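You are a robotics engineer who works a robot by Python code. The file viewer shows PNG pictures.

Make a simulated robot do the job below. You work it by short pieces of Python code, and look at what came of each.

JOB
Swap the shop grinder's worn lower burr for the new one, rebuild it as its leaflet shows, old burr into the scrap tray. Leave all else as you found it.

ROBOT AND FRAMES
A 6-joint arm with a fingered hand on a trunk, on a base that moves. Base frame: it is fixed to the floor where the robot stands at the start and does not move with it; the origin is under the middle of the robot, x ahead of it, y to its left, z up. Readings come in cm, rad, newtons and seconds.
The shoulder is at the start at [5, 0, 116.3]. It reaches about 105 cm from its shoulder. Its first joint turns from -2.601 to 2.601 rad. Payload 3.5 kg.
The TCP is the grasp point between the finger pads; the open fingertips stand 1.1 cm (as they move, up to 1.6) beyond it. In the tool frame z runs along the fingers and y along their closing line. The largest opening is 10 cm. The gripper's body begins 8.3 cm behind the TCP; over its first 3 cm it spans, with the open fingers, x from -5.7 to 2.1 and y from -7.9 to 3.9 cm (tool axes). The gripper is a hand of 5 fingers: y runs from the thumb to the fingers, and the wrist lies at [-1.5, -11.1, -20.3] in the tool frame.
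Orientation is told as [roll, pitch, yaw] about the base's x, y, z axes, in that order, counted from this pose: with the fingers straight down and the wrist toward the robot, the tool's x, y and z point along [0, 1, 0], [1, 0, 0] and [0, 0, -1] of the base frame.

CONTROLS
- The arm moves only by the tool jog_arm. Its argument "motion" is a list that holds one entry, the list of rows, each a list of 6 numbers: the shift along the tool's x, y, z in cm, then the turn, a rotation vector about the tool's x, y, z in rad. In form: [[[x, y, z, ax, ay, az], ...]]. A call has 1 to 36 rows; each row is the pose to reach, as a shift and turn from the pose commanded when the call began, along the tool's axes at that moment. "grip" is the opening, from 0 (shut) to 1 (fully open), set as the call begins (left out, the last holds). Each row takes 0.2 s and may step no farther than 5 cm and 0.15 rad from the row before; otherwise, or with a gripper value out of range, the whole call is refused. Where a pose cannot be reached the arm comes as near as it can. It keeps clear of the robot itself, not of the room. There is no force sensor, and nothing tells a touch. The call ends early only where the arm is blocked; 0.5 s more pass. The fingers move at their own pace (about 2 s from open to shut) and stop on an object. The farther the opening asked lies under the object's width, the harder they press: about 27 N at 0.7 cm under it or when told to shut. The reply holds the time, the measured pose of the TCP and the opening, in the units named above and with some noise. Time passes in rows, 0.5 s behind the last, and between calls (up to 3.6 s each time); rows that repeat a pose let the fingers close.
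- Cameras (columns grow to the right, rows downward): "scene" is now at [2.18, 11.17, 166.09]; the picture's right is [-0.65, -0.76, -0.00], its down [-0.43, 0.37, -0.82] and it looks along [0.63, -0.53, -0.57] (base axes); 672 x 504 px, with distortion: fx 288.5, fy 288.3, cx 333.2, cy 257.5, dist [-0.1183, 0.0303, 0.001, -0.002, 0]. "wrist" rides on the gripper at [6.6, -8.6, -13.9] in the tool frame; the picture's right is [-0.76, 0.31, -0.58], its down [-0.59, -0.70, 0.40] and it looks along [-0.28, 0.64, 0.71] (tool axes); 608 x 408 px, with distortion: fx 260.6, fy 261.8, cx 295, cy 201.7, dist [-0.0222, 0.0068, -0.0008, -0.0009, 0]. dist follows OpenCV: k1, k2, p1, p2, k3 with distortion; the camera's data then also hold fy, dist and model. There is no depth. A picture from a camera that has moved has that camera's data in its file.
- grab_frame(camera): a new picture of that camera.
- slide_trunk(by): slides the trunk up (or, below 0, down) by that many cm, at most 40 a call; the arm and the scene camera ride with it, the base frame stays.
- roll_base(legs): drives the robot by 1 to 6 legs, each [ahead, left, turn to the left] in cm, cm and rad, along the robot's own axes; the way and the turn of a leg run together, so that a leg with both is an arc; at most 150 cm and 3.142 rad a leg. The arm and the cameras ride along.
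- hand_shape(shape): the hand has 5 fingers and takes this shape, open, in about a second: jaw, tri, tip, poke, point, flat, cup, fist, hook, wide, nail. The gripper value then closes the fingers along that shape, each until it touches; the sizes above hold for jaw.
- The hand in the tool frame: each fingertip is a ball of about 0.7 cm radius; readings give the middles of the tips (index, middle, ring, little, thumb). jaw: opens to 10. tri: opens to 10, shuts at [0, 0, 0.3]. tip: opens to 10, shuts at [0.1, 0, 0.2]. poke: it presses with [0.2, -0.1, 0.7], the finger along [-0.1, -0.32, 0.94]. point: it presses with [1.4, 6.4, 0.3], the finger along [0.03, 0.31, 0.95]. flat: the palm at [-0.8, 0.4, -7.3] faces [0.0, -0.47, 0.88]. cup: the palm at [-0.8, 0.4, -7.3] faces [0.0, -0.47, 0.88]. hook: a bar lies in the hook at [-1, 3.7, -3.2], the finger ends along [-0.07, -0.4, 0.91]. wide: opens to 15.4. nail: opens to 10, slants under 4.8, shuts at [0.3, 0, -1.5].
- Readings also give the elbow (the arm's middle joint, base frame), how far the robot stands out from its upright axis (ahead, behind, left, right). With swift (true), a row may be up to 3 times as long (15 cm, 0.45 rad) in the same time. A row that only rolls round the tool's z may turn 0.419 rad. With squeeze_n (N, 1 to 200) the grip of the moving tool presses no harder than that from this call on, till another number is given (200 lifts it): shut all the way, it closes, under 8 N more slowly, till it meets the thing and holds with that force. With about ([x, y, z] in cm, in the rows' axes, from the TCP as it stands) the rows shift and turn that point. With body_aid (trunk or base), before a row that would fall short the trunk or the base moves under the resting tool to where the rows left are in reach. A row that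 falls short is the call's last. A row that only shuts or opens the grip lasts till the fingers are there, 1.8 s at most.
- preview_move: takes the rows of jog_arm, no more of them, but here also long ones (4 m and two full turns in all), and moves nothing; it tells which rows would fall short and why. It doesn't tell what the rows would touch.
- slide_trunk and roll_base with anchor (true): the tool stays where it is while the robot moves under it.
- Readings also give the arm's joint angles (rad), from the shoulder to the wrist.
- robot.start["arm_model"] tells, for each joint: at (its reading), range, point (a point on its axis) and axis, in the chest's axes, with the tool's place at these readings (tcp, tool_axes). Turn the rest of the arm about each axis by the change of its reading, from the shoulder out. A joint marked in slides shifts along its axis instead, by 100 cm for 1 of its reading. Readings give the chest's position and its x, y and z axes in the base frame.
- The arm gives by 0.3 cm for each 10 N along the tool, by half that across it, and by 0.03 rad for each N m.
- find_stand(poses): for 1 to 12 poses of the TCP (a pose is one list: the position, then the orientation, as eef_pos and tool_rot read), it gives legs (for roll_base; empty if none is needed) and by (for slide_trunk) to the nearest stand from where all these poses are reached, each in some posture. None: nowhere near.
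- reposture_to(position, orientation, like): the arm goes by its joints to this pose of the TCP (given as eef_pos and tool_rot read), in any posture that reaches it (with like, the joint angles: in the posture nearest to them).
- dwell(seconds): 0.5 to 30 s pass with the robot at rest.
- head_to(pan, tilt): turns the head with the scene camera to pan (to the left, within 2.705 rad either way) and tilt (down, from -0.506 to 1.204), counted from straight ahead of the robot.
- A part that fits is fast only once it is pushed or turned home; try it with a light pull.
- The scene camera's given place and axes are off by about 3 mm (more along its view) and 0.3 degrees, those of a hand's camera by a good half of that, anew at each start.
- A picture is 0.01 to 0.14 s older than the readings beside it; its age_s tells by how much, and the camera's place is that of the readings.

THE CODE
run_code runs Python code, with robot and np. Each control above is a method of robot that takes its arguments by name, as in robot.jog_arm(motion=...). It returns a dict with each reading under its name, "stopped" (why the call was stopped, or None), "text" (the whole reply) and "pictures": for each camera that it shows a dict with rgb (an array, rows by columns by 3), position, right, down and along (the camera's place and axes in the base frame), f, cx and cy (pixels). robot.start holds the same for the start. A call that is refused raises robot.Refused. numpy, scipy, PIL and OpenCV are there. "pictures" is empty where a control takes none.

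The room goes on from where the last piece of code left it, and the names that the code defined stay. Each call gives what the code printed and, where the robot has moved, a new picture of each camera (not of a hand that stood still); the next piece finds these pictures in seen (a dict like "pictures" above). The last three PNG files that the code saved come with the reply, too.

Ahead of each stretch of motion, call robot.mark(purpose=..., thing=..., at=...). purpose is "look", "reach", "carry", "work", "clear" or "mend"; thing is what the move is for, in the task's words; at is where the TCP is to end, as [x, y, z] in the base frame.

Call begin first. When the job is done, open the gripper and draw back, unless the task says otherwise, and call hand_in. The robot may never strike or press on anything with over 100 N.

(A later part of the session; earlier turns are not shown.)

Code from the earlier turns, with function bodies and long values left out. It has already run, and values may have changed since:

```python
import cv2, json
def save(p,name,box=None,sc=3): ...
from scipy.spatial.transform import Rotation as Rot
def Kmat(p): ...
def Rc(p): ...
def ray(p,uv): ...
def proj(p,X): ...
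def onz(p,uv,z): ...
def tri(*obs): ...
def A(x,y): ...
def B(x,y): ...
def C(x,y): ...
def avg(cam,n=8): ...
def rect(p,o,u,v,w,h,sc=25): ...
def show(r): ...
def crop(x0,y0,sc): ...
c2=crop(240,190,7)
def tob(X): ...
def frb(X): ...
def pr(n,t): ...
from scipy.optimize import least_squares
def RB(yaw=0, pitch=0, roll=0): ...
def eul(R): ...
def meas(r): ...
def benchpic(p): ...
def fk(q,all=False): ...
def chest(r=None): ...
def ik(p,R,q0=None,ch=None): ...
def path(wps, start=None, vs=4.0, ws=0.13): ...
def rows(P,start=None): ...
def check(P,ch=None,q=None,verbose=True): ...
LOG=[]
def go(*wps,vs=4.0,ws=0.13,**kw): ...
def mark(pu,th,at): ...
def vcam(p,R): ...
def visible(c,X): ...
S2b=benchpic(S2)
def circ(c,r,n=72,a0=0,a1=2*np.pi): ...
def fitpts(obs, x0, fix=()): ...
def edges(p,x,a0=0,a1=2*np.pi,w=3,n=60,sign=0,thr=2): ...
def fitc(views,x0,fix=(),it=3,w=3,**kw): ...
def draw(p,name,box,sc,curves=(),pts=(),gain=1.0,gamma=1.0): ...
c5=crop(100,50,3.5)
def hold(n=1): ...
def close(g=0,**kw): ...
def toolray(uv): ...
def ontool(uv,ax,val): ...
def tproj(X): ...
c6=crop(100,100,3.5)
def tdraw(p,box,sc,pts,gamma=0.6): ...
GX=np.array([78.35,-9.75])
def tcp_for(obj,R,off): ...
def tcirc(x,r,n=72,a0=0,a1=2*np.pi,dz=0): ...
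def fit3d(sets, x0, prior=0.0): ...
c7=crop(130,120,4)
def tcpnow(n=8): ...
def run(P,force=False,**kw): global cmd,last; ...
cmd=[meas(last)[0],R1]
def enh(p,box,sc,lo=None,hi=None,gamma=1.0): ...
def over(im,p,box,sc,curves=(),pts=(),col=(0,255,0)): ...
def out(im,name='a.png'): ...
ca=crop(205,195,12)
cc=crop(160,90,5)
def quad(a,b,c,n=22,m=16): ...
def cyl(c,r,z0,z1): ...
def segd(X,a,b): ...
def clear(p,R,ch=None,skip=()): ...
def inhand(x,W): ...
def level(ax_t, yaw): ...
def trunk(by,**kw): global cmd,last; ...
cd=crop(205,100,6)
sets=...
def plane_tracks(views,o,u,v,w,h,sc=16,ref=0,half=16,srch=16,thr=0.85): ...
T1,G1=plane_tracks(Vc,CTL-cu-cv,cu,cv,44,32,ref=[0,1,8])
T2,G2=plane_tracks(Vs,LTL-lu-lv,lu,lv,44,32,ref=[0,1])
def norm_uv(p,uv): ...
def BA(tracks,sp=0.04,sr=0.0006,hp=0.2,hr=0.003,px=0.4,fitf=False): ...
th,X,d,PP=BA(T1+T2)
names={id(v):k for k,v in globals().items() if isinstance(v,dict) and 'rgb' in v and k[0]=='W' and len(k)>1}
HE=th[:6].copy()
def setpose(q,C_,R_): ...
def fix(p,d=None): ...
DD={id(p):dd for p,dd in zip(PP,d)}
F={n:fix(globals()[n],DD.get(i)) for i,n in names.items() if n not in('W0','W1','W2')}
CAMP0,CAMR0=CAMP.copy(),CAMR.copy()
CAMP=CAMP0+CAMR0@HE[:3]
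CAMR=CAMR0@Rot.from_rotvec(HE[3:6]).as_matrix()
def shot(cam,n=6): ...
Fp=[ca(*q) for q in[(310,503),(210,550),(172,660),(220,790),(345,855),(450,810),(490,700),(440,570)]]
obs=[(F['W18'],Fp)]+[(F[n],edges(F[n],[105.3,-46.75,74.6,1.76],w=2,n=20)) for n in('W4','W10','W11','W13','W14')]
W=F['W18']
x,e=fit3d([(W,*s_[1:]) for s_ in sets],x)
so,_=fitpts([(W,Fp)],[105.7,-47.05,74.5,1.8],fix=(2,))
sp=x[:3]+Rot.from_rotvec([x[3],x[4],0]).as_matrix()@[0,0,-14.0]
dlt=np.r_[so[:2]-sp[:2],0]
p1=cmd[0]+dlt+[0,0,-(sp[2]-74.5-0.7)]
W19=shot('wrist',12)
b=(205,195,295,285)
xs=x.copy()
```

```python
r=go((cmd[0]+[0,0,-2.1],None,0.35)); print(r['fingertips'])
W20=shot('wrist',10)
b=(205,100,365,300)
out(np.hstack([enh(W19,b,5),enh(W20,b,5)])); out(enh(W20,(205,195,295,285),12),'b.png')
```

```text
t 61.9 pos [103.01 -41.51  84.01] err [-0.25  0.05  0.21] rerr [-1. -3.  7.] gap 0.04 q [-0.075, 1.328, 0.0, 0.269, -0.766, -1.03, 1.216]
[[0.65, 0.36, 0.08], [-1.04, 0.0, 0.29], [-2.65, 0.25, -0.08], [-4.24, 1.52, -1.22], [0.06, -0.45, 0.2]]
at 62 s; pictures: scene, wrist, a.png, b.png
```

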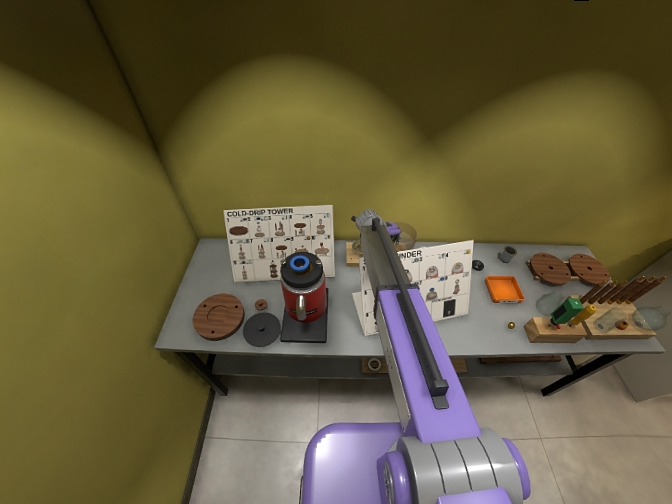

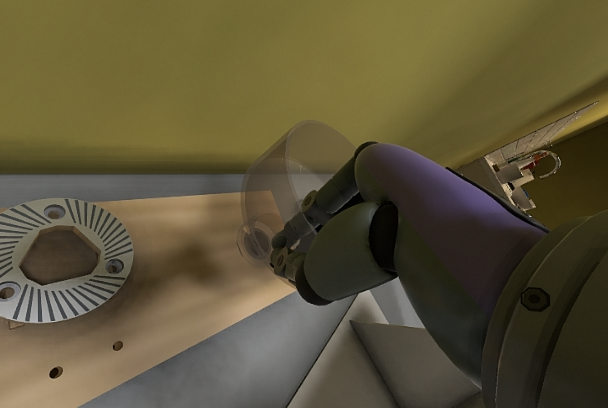

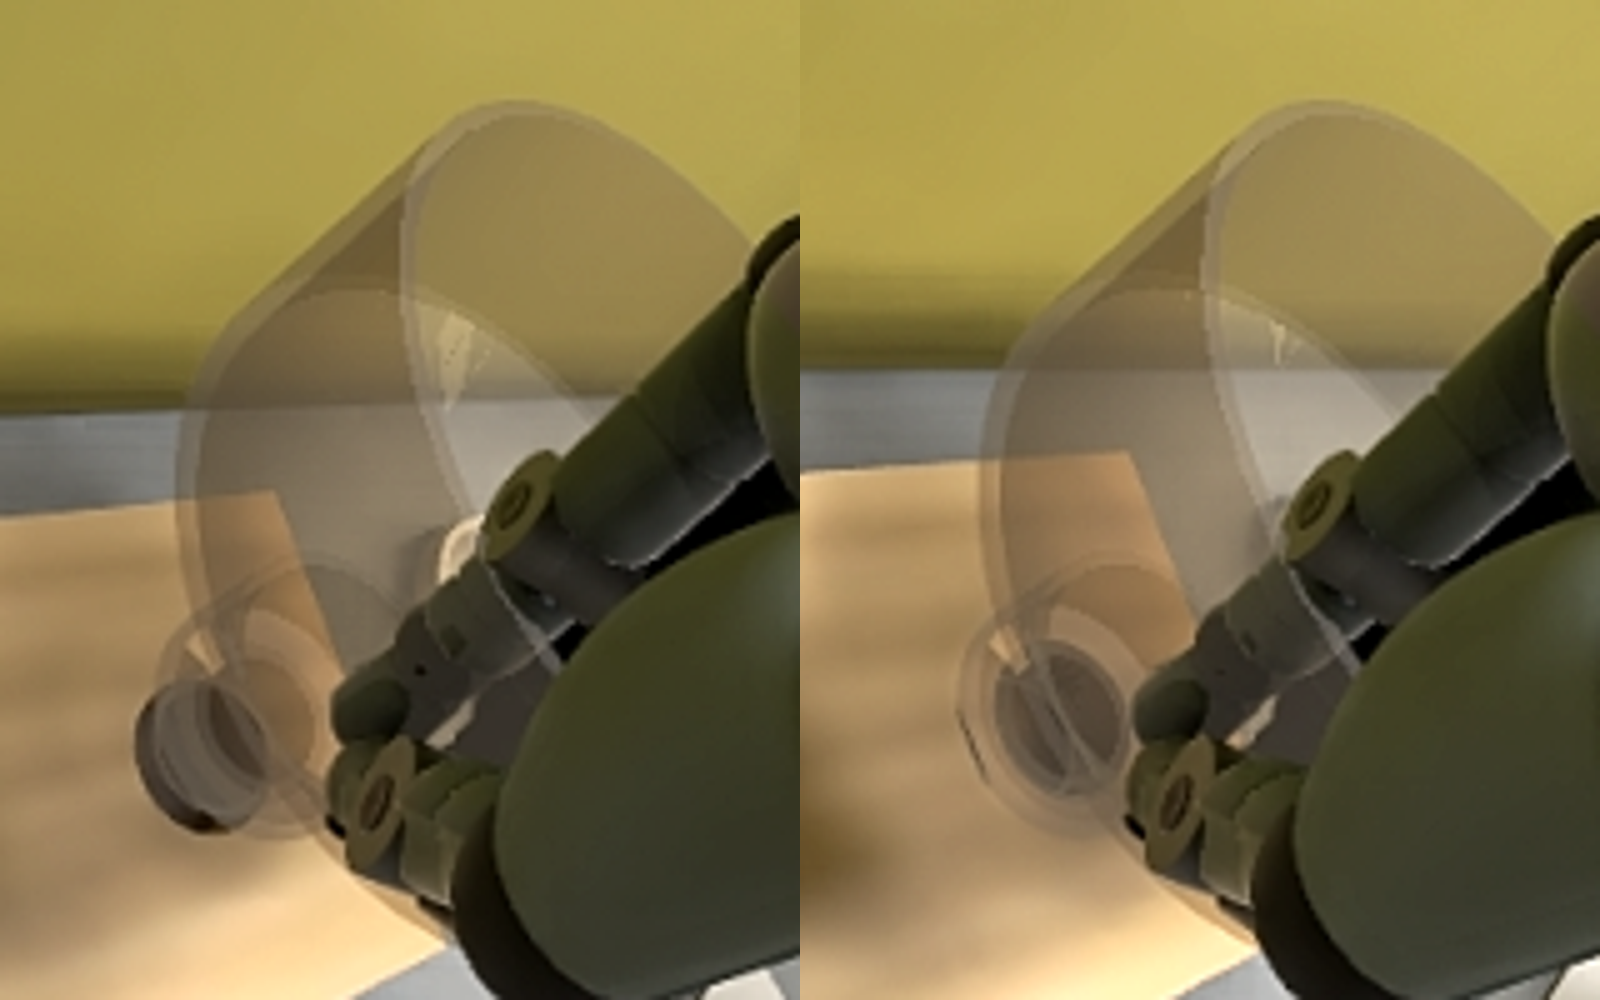

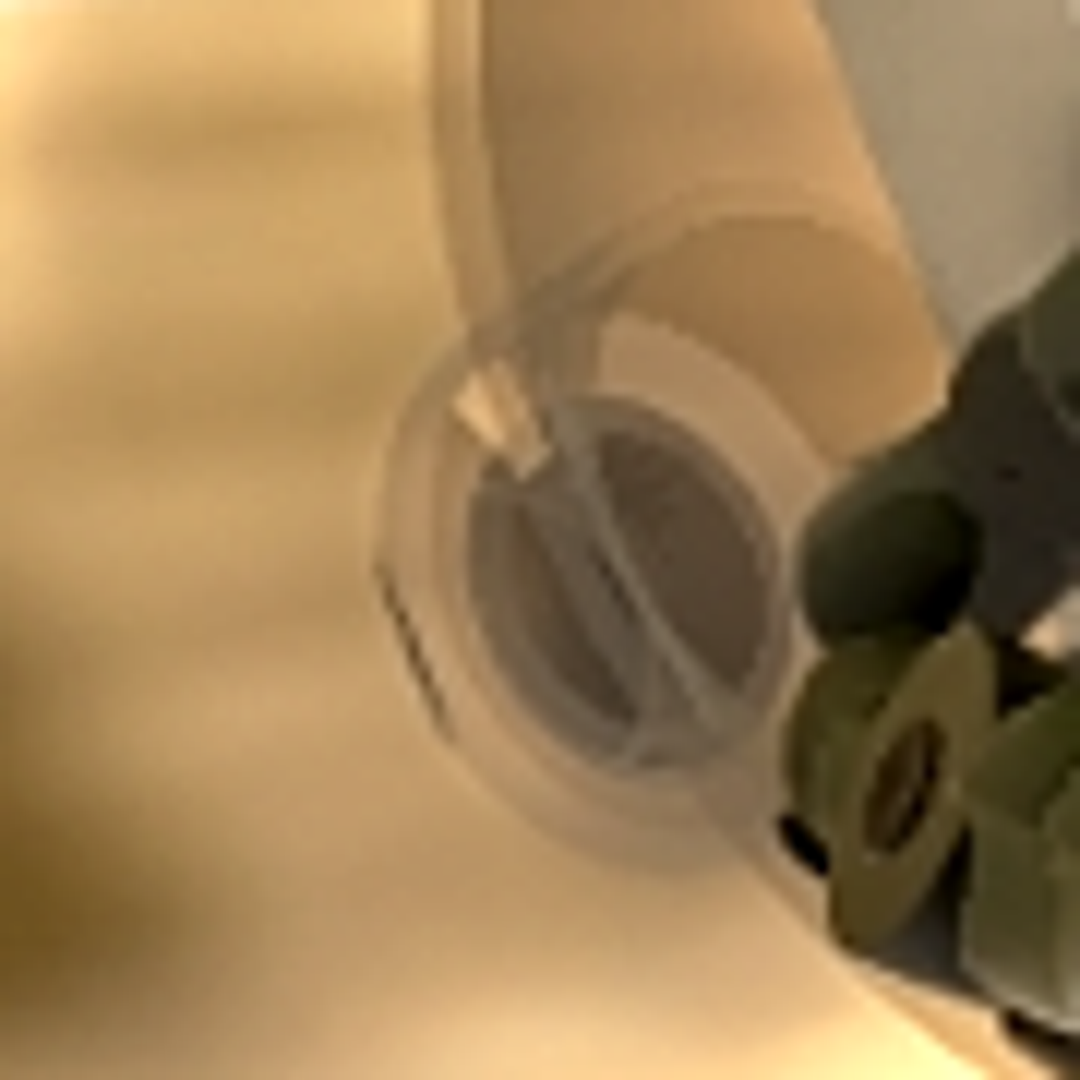

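```python
mark('clear','hopper',cmd[0]+[0,0,8])
close(0.36)
go((cmd[0]+[0,0,7],None,2))
W21=shot('wrist',8)
mark('reach','blue ring',[*GX,100])
P=path([([100,-38,106],RB(-0.6)),([86,-20,109],RB(0.1)),([*GX,106],RB(0.45))]); print(min(clear(*q) for q in P))
run(P,grip=0.8)
r=robot.hand_shape(shape='tri'); last=r
W22=shot('wrist',10);S3=shot('scene',6)
out(enh(W22,(130,170,350,390),5,gamma=0.7));out(enh(W21,(0,120,360,400),3.5),'b.png')
```

```text
t 63.9 pos [103.2  -41.41  83.91] err [-0.06  0.14  0.11] rerr [-6. -5.  5.] gap 3.47 q [-0.075, 1.328, 0.0, 0.271, -0.77, -1.028, 1.22]
tips [[0.62, 2.5, 0.44], [-1.08, 2.53, 0.3], [-2.77, 2.46, -0.07], [-4.22, 3.38, -1.31], [-0.01, -2.63, 0.33]]
t 65.2 pos [103.17 -41.55  90.9 ] err [-0.1   0.01  0.1 ] rerr [-6.  5.  5.] gap 3.47 q [-0.075, 1.421, 0.0, 0.258, -0.731, -1.105, 1.14]
[(9.3, 'wall', 'palm'), (11.6, 'shop', 'palm')]
t 68.7 pos [ 78.18  -9.64 106.22] err [-0.17  0.11  0.22] rerr [-2. -1.  4.] gap 8.15 q [-0.426, 1.677, 0.0, 0.042, 0.005, -1.031, -0.01]
at 70 s; pictures: scene, wrist, a.png, b.png
```

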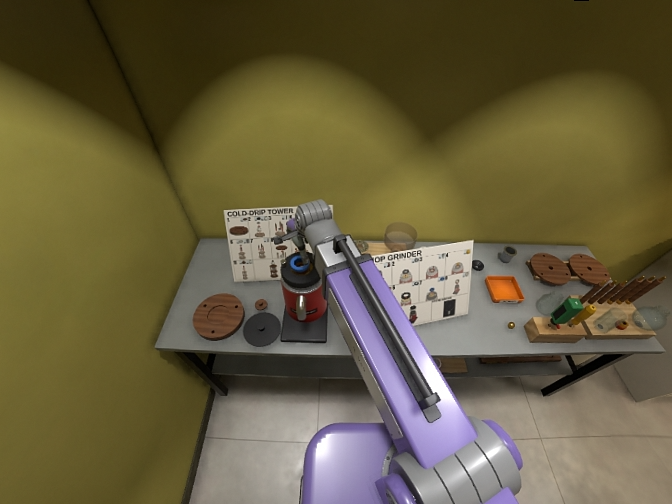

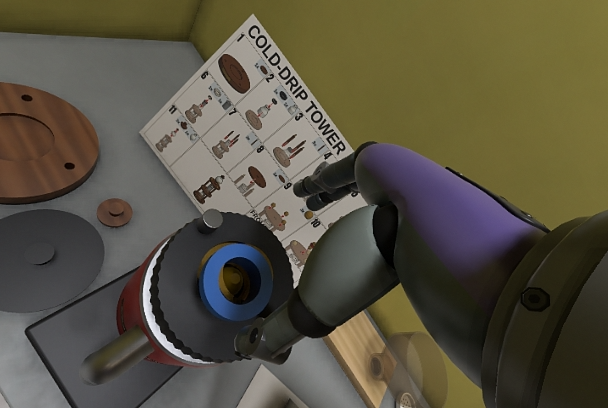

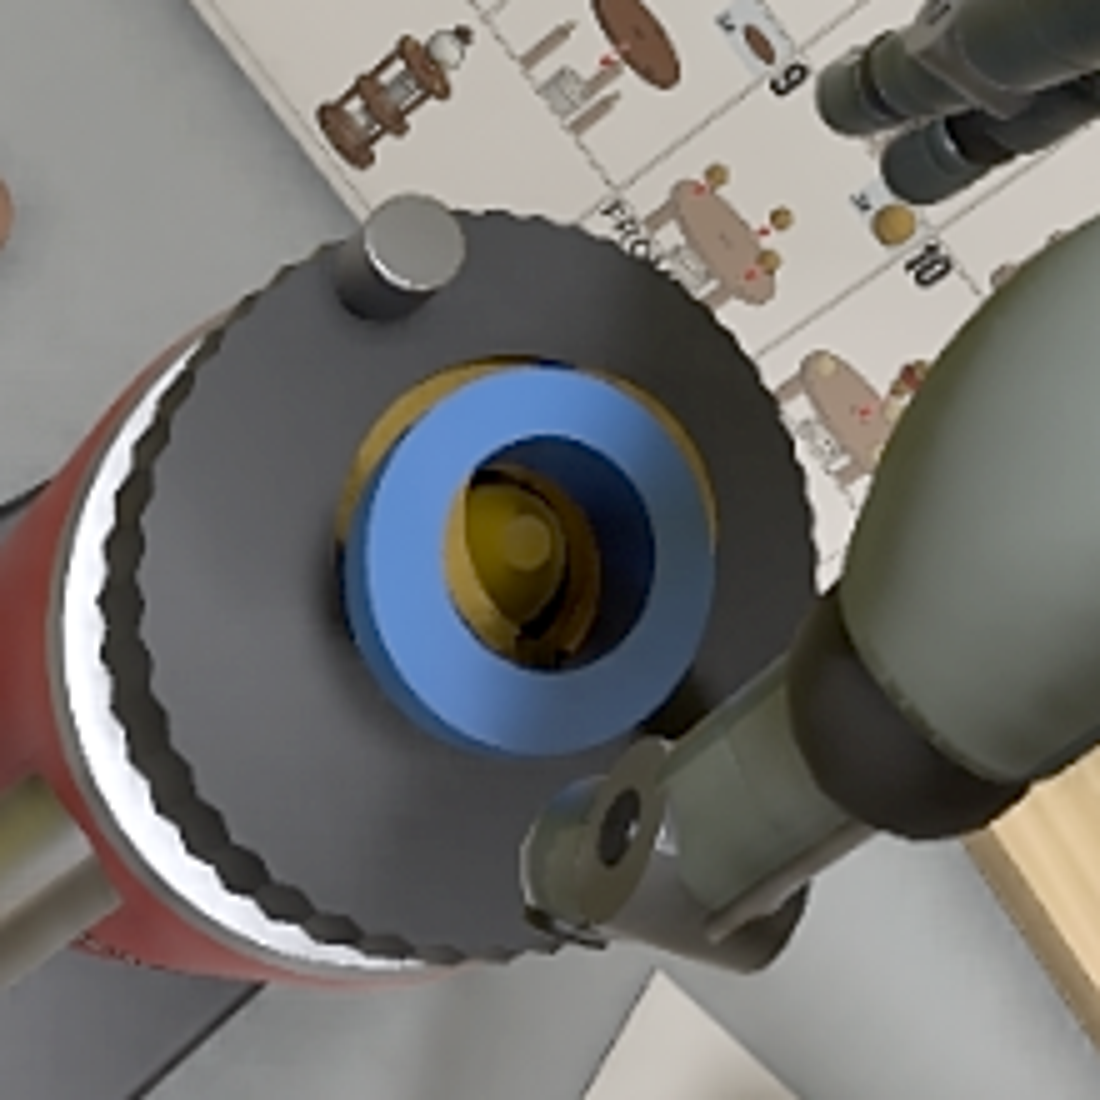

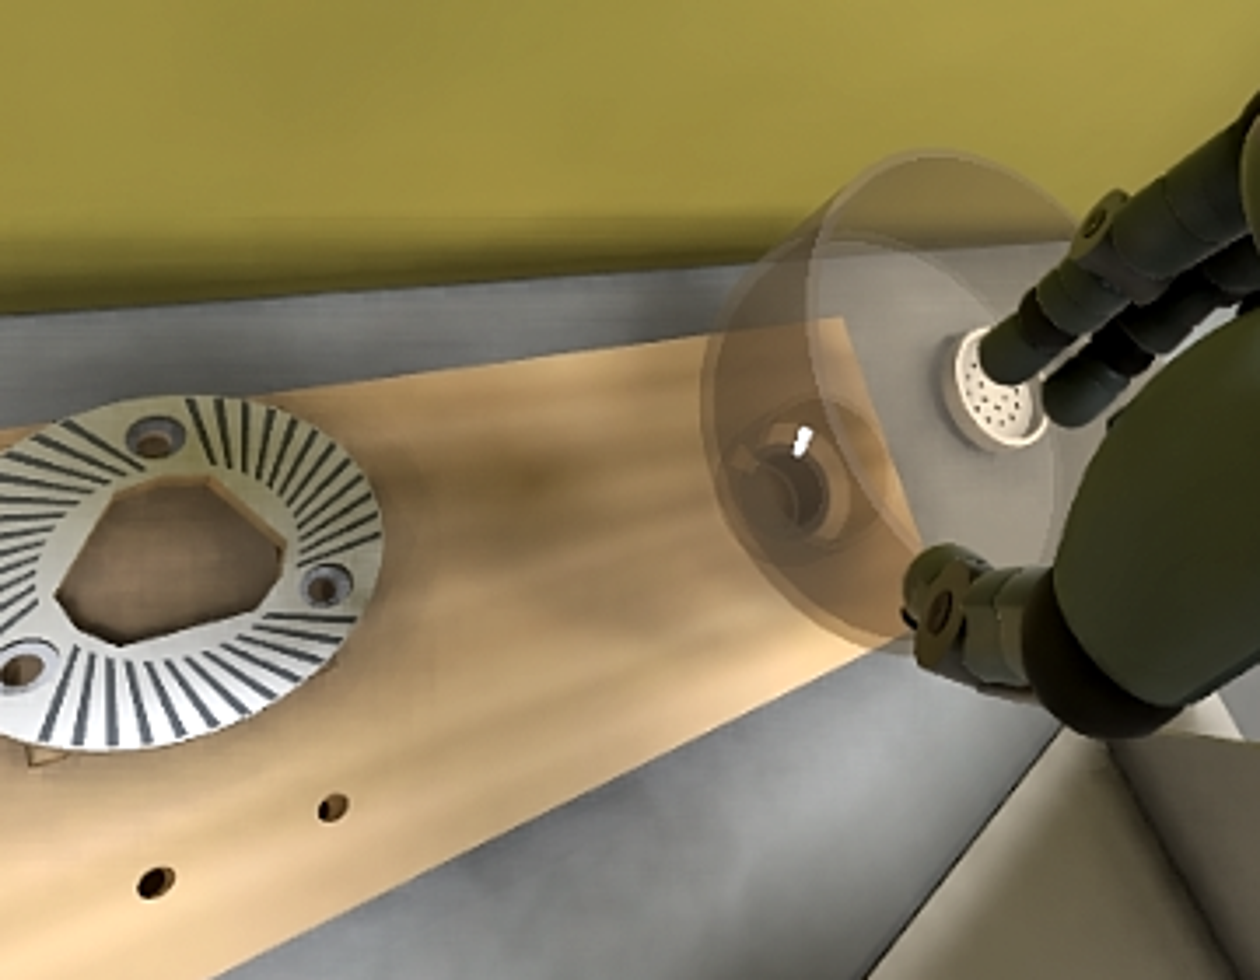

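```python
ce=crop(130,170,5); cr17=crop(205,195,12)
o22=[ce(*q) for q in[(540,366),(430,412),(366,560),(410,690),(540,755),(660,710),(714,560),(660,415)]]
i22=[ce(*q) for q in[(545,434),(470,470),(444,550),(480,640),(560,671),(630,635),(655,550),(620,465)]]
o17=[cr17(*q) for q in[(350,405),(200,470),(115,660),(190,880),(400,990),(580,910)]]
i17=[cr17(*q) for q in[(350,518),(260,575),(228,680),(280,810),(400,868),(510,825)]]
for ro,ri in((2.8,1.7),(2.9,1.75),(3.0,1.8)):
    x,e=fit3d([(W22,o22,ro,0),(W22,i22,ri,0),(F['W17'],o17,ro,0),(F['W17'],i17,ri,0)],[78,-9.7,101,0,0]); print(ro,x,e)
col,e,n=fitc([(W22,-0.6,2.6),(F['W17'],-0.2,2.4),(F['W15'],-0.2,2.2)],[78.45,-9.7,97.0,6.5]);print('collar',col,e)
print('postL',tri((W22,ce(413,243)),(F['W17'],cc(190,662)),(F['W10'],c6(250,548)),(F['W15'],crop(180,100,4)(147,413))))
print('postR',tri((F['W13'],c7(430,843)),(F['W10'],c6(422,817)),(S2b,c2(542,430))))
print('post r',fitc([(W22,)],[78.4,-4.3,99.9,0.8],fix=(2,)))
S4=shot('scene',8); out(enh(S4,(270,235,335,300),14,gamma=0.7))
```

```text
2.8 [ 76.42  -9.58 101.25  -0.3   -0.77] 1.09
2.9 [ 76.61  -9.64 100.85  -0.3   -0.81] 1.1
3.0 [ 76.79  -9.69 100.45  -0.29  -0.86] 1.24
collar [78.62 -9.67 96.61  6.53] 0.64
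postL (array([78.6 , -4.17, 98.9 ]), [0.08, 0.03, 0.04, 0.03])
postR (array([ 78.48, -15.27,  99.82]), [0.11, 0.05, 0.12])
post r (array([78.04, -4.3 , 99.9 ,  0.85]), 0.27, [59])
at 70 s; pictures: a.png
```

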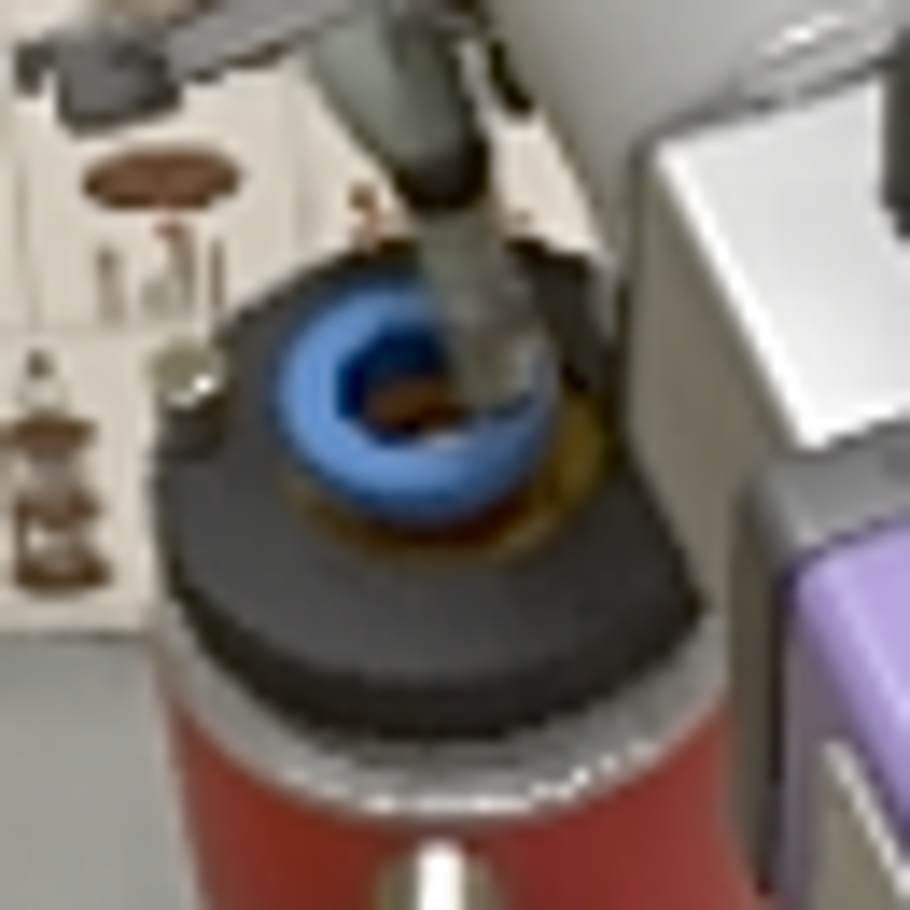

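```python
cs4=crop(270,235,14)
oS=[cs4(*q) for q in[(400,283),(310,320),(277,400),(310,485),(420,527),(520,480),(555,400)]]
for ro,ri in((2.8,1.7),(2.9,1.75)):
  for t0 in([0,0],[0.2,0.1],[-0.1,0.2]):
    x,e=fit3d([(W22,o22,ro,0),(W22,i22,ri,0),(F['W17'],o17,ro,0),(F['W17'],i17,ri,0),(S4,oS,ro,0)],[77.5,-9.7,101,*t0]); print(ro,x,e)
    x,e=fit3d([(W22,o22,ro,0),(W22,i22,ri,0),(S4,oS,ro,0)],[77.5,-9.7,101,*t0]); print('  no17',x,e)
b=(185,215,300,340)
out(over(enh(W22,b,9,gamma=0.7),W22,b,9,[tcirc(x,2.9),tcirc(x,1.75),tcirc(x,2.9,dz=-1),tcirc(x,1.75,dz=-1.8),circ([78.6,-9.7,96.6],3.5)]))
```

```text
2.8 [ 76.56  -9.62 101.25   0.02  -0.06] 0.74
  no17 [ 76.31  -9.59 101.35  -0.19  -0.81] 0.93
2.8 [ 76.42  -9.59 101.23  -0.25  -0.77] 1.07
  no17 [ 76.46  -9.63 101.44   0.03  -0.04] 0.77
2.8 [ 76.56  -9.62 101.25   0.02  -0.06] 0.74
  no17 [ 76.31  -9.59 101.35  -0.19  -0.81] 0.93
2.9 [ 76.75  -9.69 100.88   0.04  -0.02] 0.58
  no17 [ 76.75  -9.7  100.86   0.03  -0.03] 0.65
2.9 [ 76.75  -9.69 100.88   0.04  -0.02] 0.58
  no17 [ 76.75  -9.7  100.86   0.03  -0.03] 0.65
2.9 [ 76.75  -9.69 100.88   0.04  -0.02] 0.58
  no17 [ 76.75  -9.7  100.86   0.03  -0.03] 0.65
at 70 s; pictures: a.png
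```

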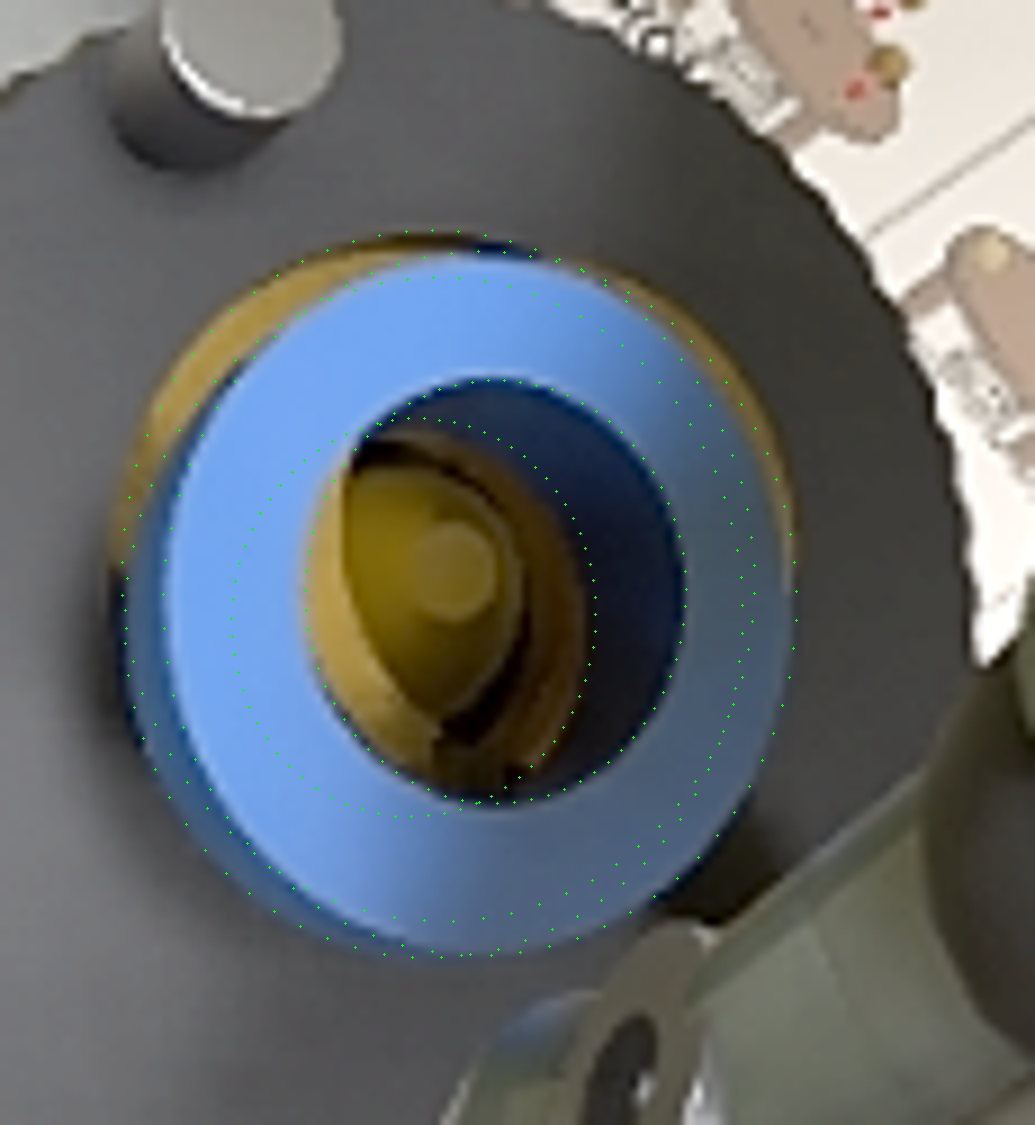

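```python
R1=RB(0.45); pr_=np.array([76.8,-9.75,100.6])
mark('reach','blue ring',pr_)
go((pr_+[0,0,2],R1,1.8),(pr_,R1,1.0),grip=0.78)
close(0,squeeze_n=12)
mark('carry','blue ring',[65.3,-56,74])
r=go((pr_+[0,0,1.5],R1,0.75),(pr_+[0,0,5],R1,1.8)); print(r['fingertips'])
W23=shot('wrist',10)
out(enh(W23,(130,170,350,390),5,gamma=0.7))
```

```text
t 71.1 pos [ 76.64  -9.7  100.8 ] err [-0.16  0.05  0.2 ] rerr [0. 0. 2.] gap 7.81 q [-0.436, 1.574, 0.0, 0.026, -0.002, -0.927, 0.003]
t 73.8 pos [ 76.6   -9.71 100.91] err [-0.2   0.04  0.31] rerr [0. 0. 2.] gap 4.84 q [-0.435, 1.574, 0.0, 0.026, 0.0, -0.927, 0.002]
tips [[0.96, 3.0, 0.44], [-0.92, 3.07, 0.44], [-2.31, -1.92, -5.26], [-3.22, -1.63, -6.09], [0.09, -3.48, 0.29]]
t 75.1 pos [ 76.61  -9.69 105.83] err [-0.19  0.06  0.23] rerr [0. 0. 2.] gap 4.84 q [-0.435, 1.67, 0.0, 0.028, -0.002, -1.025, 0.003]
[[0.96, 3.0, 0.44], [-0.92, 3.07, 0.44], [-2.36, -1.89, -5.41], [-3.25, -1.7, -6.28], [0.09, -3.48, 0.29]]
at 75 s; pictures: scene, wrist, a.png
```

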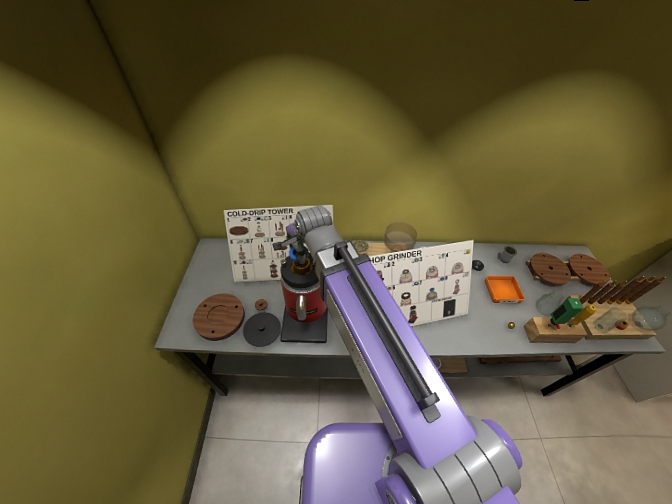

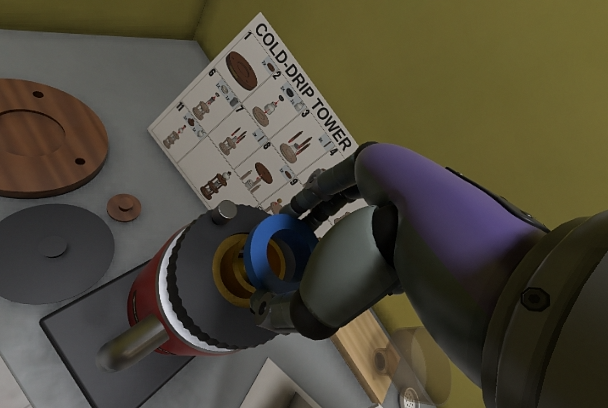

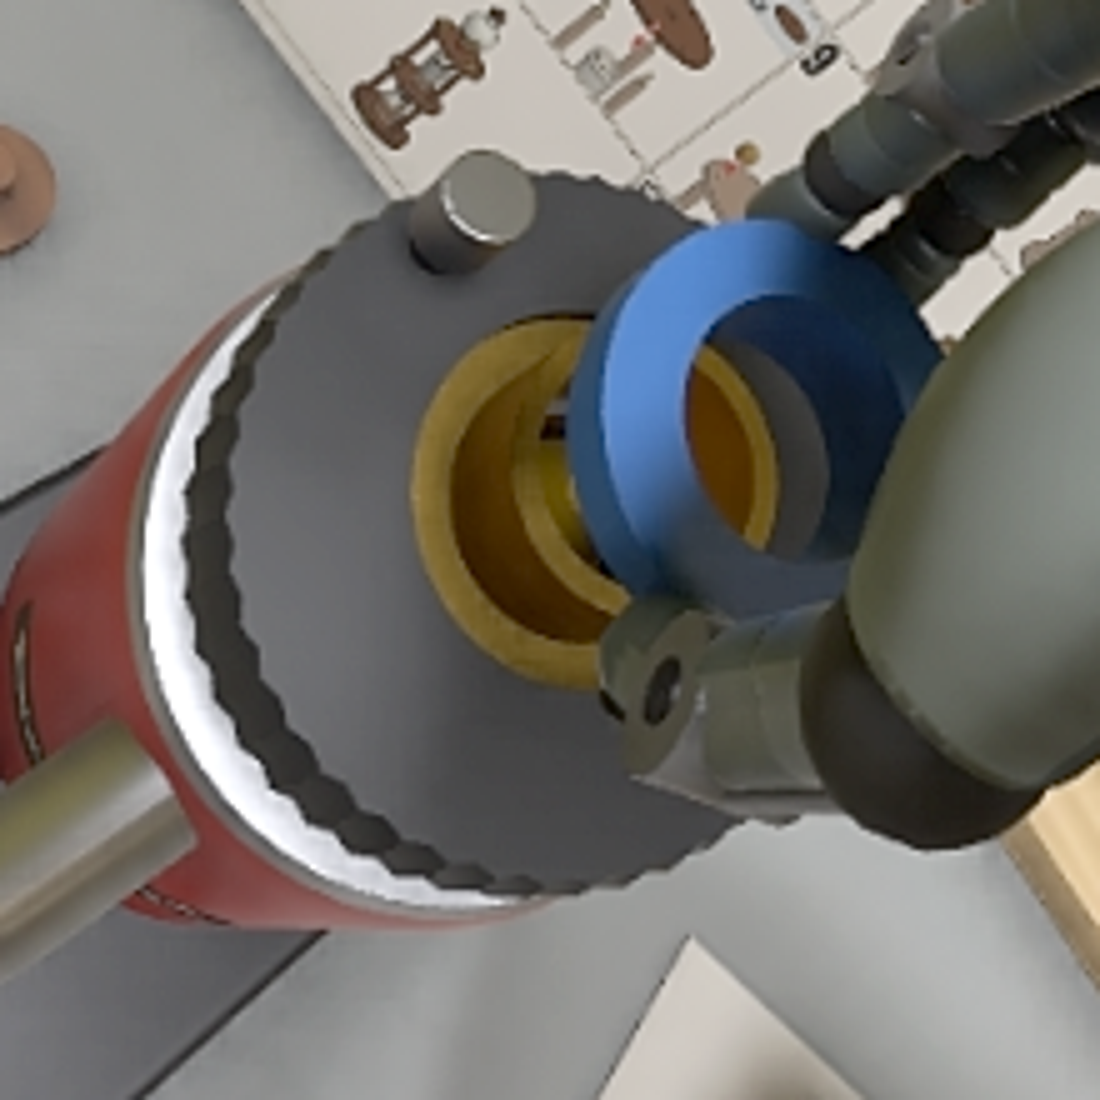

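```python
o23=[ce(*q) for q in[(760,219),(660,258),(602,390),(625,510),(660,570),(880,270),(940,350)]]
i23=[ce(*q) for q in[(780,294),(710,330),(685,410),(720,510),(800,562),(880,345)]]
x,e=fit3d([(W23,o23,2.9,0),(W23,i23,1.75,0)],[76.7,-9.7,106,0,0],prior=5); print(x,e,inhand(x,W23))
RINGP=np.array([65.3,-56.0]);Rr=RB(0.65)
P=path([([81,-32,106],RB(0.65)),([72,-56,103],Rr),([*RINGP,90],Rr),([*RINGP,77],Rr),([*RINGP,74.6],Rr,1.2),([*RINGP,73.9],Rr,0.35)]);check(P);print(min(clear(*q) for q in P))
r=run(P); print(r['fingertips'])
W24=shot('wrist',8); out(enh(W24,(200,170,350,320),6,gamma=0.7))
```

```text
[ 76.65  -9.85 105.82  -0.01  -0.  ] 0.52 (array([-0.12, -0.12,  0.1 ]), array([ 0., -0., -1.]))
14 / 25 [ 68.65 -56.    96.5 ] q [ 0.61  1.48  0.   -0.01  0.63 -1.3  -1.36] BAD [3]
15 / 25 [ 66.97 -56.    93.25] q [ 0.63  1.41  0.   -0.02  0.65 -1.25 -1.42] BAD [3]
16 / 25 [ 65.3 -56.   90. ] q [ 0.65  1.33  0.   -0.03  0.67 -1.21 -1.49] BAD [3]
17 / 25 [ 65.3  -56.    86.75] q [ 0.65  1.26  0.   -0.02  0.69 -1.15 -1.53] BAD [3]
18 / 25 [ 65.3 -56.   83.5] q [ 0.65  1.2   0.   -0.01  0.71 -1.1  -1.58] BAD [3]
24 / 25 [ 65.3 -56.   73.9] q [ 0.65  1.02  0.    0.03  0.78 -0.97 -1.72]  []
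[(4.3, 'shop', 'palm'), (11.9, 'shop', 'flange')]
Traceback (most recent call last):
  File "code45", line 7, in <module>
    r=run(P); print(r['fingertips'])
  File "code26", line 10, in run
    if bad or not 0.004<q[3]<0.327: raise Exception(f'row {i} {p} q {q} bad {bad}')
                                    ^^^^^^^^^^^^^^^^^^^^^^^^^^^^^^^^^^^^^^^^^^^^^^^
Exception: row 13 [ 70.33 -56.    99.75] q [ 0.59  1.55  0.    0.    0.62 -1.35 -1.3 ] bad []
at 75 s; pictures: none, as the robot has not moved
```

```python
Rr=RB(1.15)
P=path([([80,-32,106],RB(0.8)),([70,-56,102],Rr),([*RINGP,90],Rr),([*RINGP,77],Rr),([*RINGP,74.6],Rr,1.2),([*RINGP,73.85],Rr,0.4)]);check(P);print(min(clear(*q) for q in P))
r=run(P); print(r['fingertips'])
W24=shot('wrist',8); out(np.hstack([enh(W,(220,170,350,320),6,gamma=0.7) for W in(W23,W24)]))
```

```text
24 / 25 [ 65.3  -56.    73.85] q [ 0.64  1.07  0.    0.08  0.66 -1.29 -2.03]  []
[(4.3, 'shop', 'palm'), (10.0, 'shop', 'flange')]
t 78.5 pos [ 72.07 -50.64 103.06] err [ 6.77  5.36 29.21] rerr [ -7.   2. -72.] gap 4.84 q [0.476, 1.62, 0.0, 0.037, 0.639, -1.588, -1.515]
t: 78.5
eef_pos: [54.72, -69.03, 103.06]
tool_rot: [-0.001, 0.007, 0.79]
finger_gap: 4.84
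shape: tri
fingertips: [[0.96, 3.0, 0.44], [-0.92, 3.07, 0.44], [-2.36, -1.89, -5.41], [-3.25, -1.7, -6.28], [0.09, -3.48, 0.29]]
joint angles: [0.476, 1.62, 0.0, 0.037, 0.639, -1.588, -1.515]
elbow: [40.88, -71.44, 122.92]
out of reach, approached as far as the arm can: row 12 (row 12: the arm would meet the robot's body; short by 1.8 cm and 0.017 rad)
joints allow a turn about the tool's z of: [0.175, 0.0]
trunk travel left (down, up): [-70.8, 0.2]
robot x, y, heading: [5.0, -41.61, -0.276]
stands out: [61.6, 32.2, 31.0, 31.0]
chest position: [5.23, -41.55, 120.96]
chest axes: [[0.964, -0.2658, -0.0005], [0.2658, 0.964, -0.0002], [0.0006, 0.0, 1.0]]
head pan, tilt: [0.0, 0.852]
Traceback (most recent call last):
  File "code46", line 4, in <module>
    r=run(P); print(r['fingertips'])
  File "code26", line 18, in run
    print(r['text']); cmd=[mp,mR]; raise Exception('short')
                                   ^^^^^^^^^^^^^^^^^^^^^^^^
Exception: short
at 79 s; pictures: scene, wrist
```

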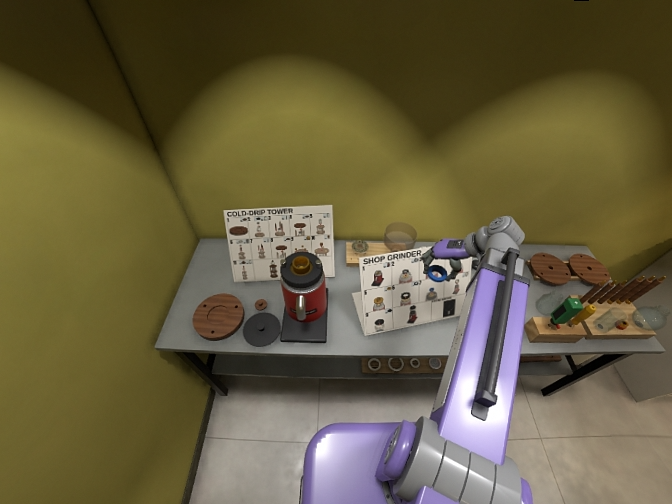

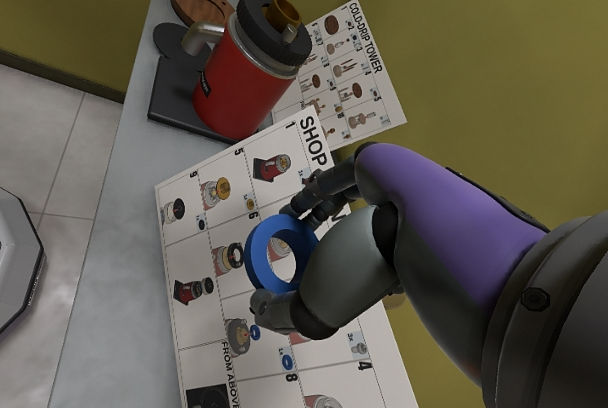

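```python
def prev(P,start=None):
    t=robot.preview_move(motion=[rows(P[:36],start)])['text']; return t.startswith('every row'),t
def run(P,force=False,**kw):
    global last,cmd
    for i in range(0,len(P),36):
        Q=P[i:i+36]
        if not force:
            q=None
            for j,(p,R) in enumerate(Q):
                q,bad=ik(p,R,q)
                if bad: raise Exception(f'row {j} {p} q {q} bad {bad}')
            ok,t=prev(Q)
            if not ok: raise Exception(t)
        r=robot.jog_arm(motion=[rows(Q)],**kw); last=r
        cmd=[Q[-1][0].copy(),Q[-1][1].copy()]
        mp,mR=meas(r); LOG.append((cmd[0],cmd[1],mp,mR))
        print('t',r['t'],'pos',mp,'err',mp-cmd[0],'rerr',(Rot.from_matrix(mR@cmd[1].T).as_rotvec()*1000).round(),'gap',r['finger_gap'],'q',r['joint angles'])
        if r['stopped'] or 'out of reach' in r['text']:
            print(r['text']); cmd=[mp,mR]; raise Exception('short')
    return r
S5=shot('scene',10); W25=shot('wrist',10)
cmd=list(tcpnow(10))
RINGP=np.array([65.3,-56.5])
for yw in(0.5,0.6,0.7,0.8,0.9):
    Rr=RB(yw)
    P=path([([70,-59,94],Rr),([67,-59,83],Rr),([*RINGP,77],Rr),([*RINGP,74.6],Rr,1.2),([*RINGP,73.9],Rr,0.4)]);print(yw,min(ik(*q)[0][3] for q in P),min(clear(*q) for q in P),prev(P)[1][:200])
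```

```text
0.5 0.001006713977607784 [(4.5, 'shop', 'palm'), (12.4, 'shop', 'flange')] every row is in reach
fingertips at the last pose, as now bent (base frame): [[49.2, -71.2, 73.0], [49.6, -73.0, 73.0], [45.0, -75.4, 78.8], [45.4, -76.3, 79.6], [43.0, -73.4, 73.0]]
0.6 0.011601291038255239 [(4.4, 'shop', 'palm'), (12.1, 'shop', 'flange')] every row is in reach
fingertips at the last pose, as now bent (base frame): [[49.0, -71.0, 73.0], [49.7, -72.6, 73.0], [45.3, -75.5, 78.8], [45.7, -76.3, 79.6], [43.1, -73.7, 73.0]]
0.7 0.022442062047839793 [(4.3, 'shop', 'palm'), (11.8, 'shop', 'flange')] every row is in reach
fingertips at the last pose, as now bent (base frame): [[48.8, -70.7, 73.0], [49.6, -72.3, 73.0], [45.6, -75.6, 78.8], [46.1, -76.4, 79.6], [43.2, -74.0, 73.0]]
0.8 0.03308207105335011 [(4.3, 'shop', 'palm'), (11.5, 'shop', 'flange')] every row is in reach
fingertips at the last pose, as now bent (base frame): [[48.6, -70.5, 73.0], [49.6, -72.0, 73.0], [45.9, -75.7, 78.8], [46.5, -76.4, 79.6], [43.3, -74.4, 73.0]]
0.9 0.03765329370104677 [(4.3, 'shop', 'palm'), (11.1, 'shop', 'flange')] every row is in reach
fingertips at the last pose, as now bent (base frame): [[48.4, -70.3, 73.0], [49.5, -71.7, 73.0], [46.2, -75.7, 78.8], [46.8, -76.4, 79.6], [43.5, -74.7, 73.0]]
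at 79 s; pictures: scene, wrist
```

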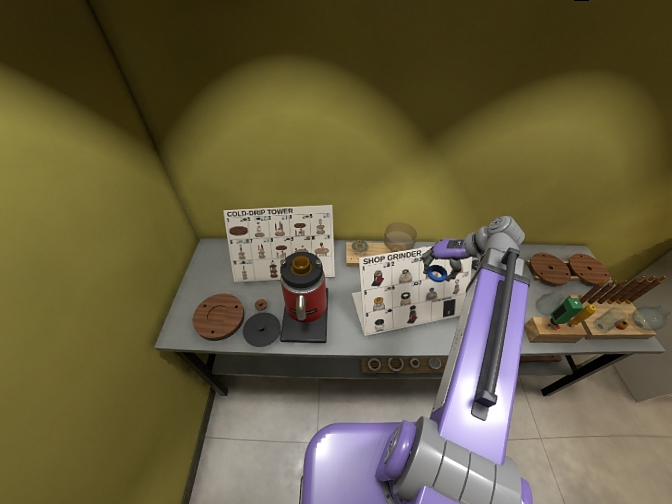

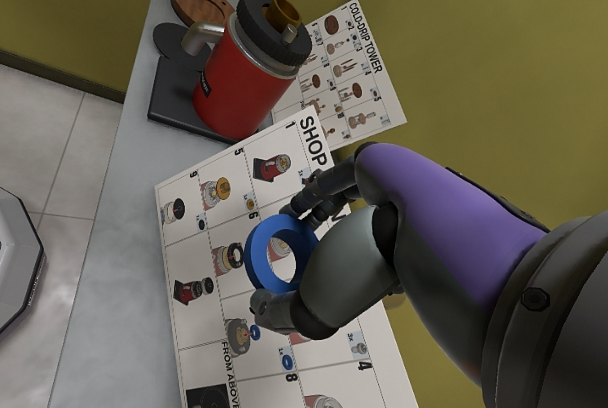

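```python
import re
def ptips(row):
    t=robot.preview_move(motion=[[list(map(float,row))]])['text']; m=re.search(r'\(base frame\): (\[\[.*?\]\])',t)
    return tob(json.loads(m.group(1))) if m else None
def sync(n=10):
    global cmd
    rg=np.random.default_rng(1);A_=[];B_=[]
    rws=[np.r_[rg.uniform(-60,60,3),rg.uniform(-1.2,1.2,3)] for i in range(n)]
    T=[ptips(r_) for r_ in rws]
    if any(t is None for t in T): print('no tips'); return
    tips=np.array(last['fingertips'])
    def f(x):
        R=Rot.from_rotvec(x[3:6]).as_matrix()@cmd[1]; tp=tips+x[6:].reshape(5,3)
        return np.r_[np.concatenate([((x[:3]+R@r_[:3])+tp@(R@Rot.from_rotvec(r_[3:]).as_matrix()).T-t).ravel() for r_,t in zip(rws,T)]),0.5*x[6:]]
    o=least_squares(f,np.r_[cmd[0],np.zeros(18)]); x=o.x
    print('sync shift',x[:3]-cmd[0],'mrad',(x[3:6]*1e3).round(1),'rms',np.sqrt(np.mean(o.fun**2)).round(3))
    cmd=[x[:3],Rot.from_rotvec(x[3:6]).as_matrix()@cmd[1]]
sync()
Rr=RB(0.7)
P=path([([70,-59,94],Rr),([67,-59,83],Rr),([*RINGP,77],Rr),([*RINGP,74.8],Rr,1.2),([*RINGP,74.05],Rr,0.4)])
mark('carry','blue ring',P[-1][0])
r=run(P); print(r['fingertips'])
W24=shot('wrist',8); out(np.hstack([enh(W,(220,170,350,320),6,gamma=0.7) for W in(W23,W24)]))
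```

```text
sync shift [-0.2  -0.26 -0.48] mrad [ 6.4 -3.4 -2.2] rms 0.027
t 81.4 pos [ 65.33 -56.53  73.97] err [ 0.03 -0.03 -0.08] rerr [-2. -1. -2.] gap 4.83 q [0.656, 1.033, 0.0, 0.04, 0.759, -1.014, -1.745]
[[0.9, 2.91, 0.37], [-0.92, 3.07, 0.44], [-2.36, -1.89, -5.41], [-3.25, -1.7, -6.28], [0.09, -3.48, 0.29]]
at 81 s; pictures: scene, wrist, a.png
```

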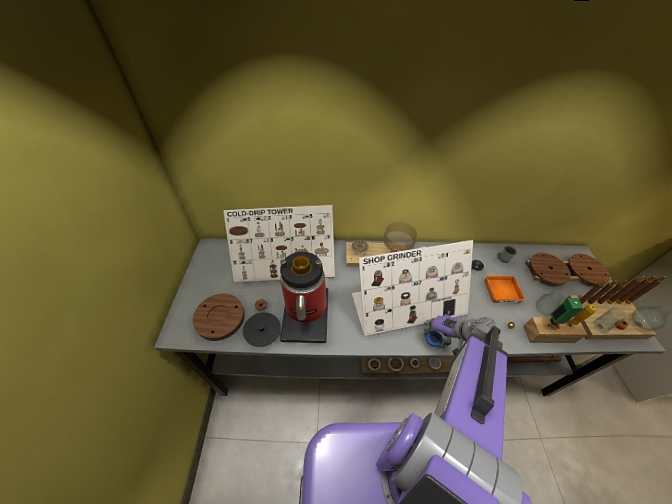

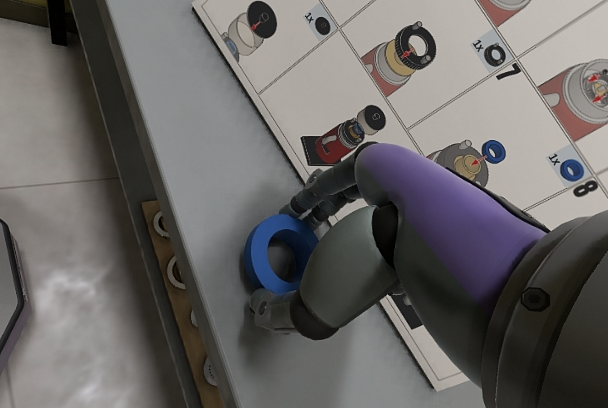

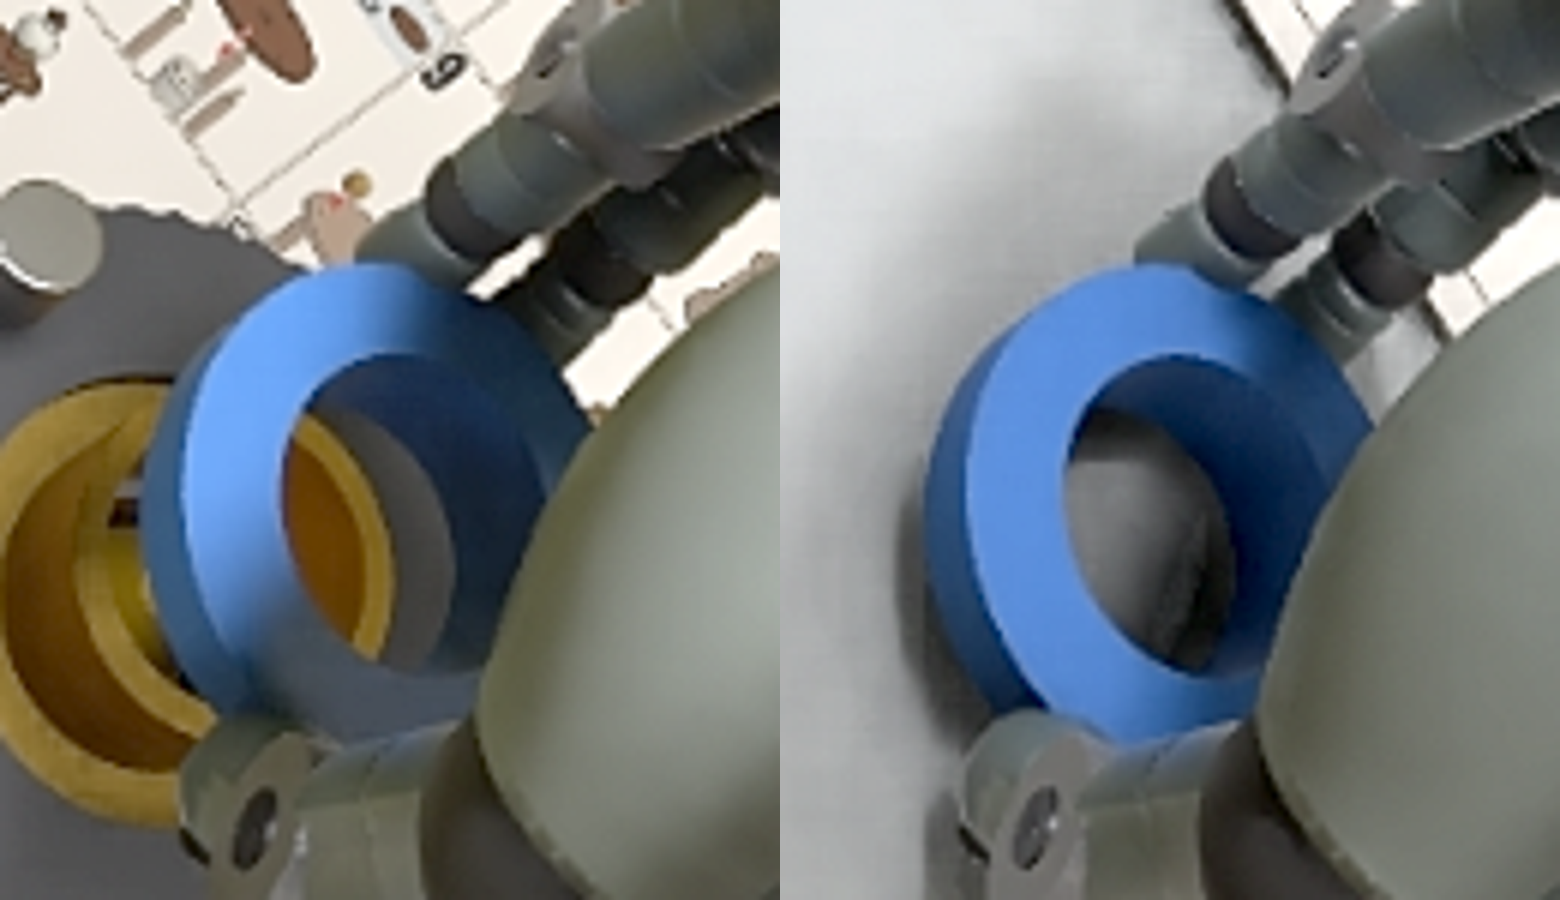

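```python
W24=shot('wrist',16)
out(enh(W24,(280,0,608,220),4.5),'b.png')
mark('clear','blue ring',[*RINGP,80])
close(0.72,squeeze_n=200)
go(([65.6,-57.5,80],None,2.5))
W26=shot('wrist',12)
print('ring',fitc([(W26,0.3,3.5)],[*RINGP,74,2.9],fix=(3,),w=4))
out(enh(W26,(130,0,608,330),3),'a.png')
```

```text
t 83.2 pos [ 65.15 -56.45  73.99] err [-0.15  0.05 -0.06] rerr [-2. -1. -2.] gap 7.3 q [0.656, 1.033, 0.0, 0.04, 0.759, -1.012, -1.747]
tips [[0.86, 4.39, 0.37], [-0.92, 4.39, 0.39], [-2.33, -1.7, -4.06], [-3.27, -1.65, -4.98], [0.0, -4.33, 0.29]]
t 84.3 pos [ 65.61 -57.5   79.83] err [ 0.01 -0.   -0.17] rerr [-2. -1. -2.] gap 7.3 q [0.667, 1.143, 0.0, 0.021, 0.716, -1.101, -1.669]
ring (array([ 65.28, -56.67,  73.63,   2.9 ]), 0.37, [59])
at 84 s; pictures: scene, wrist, b.png, a.png
```

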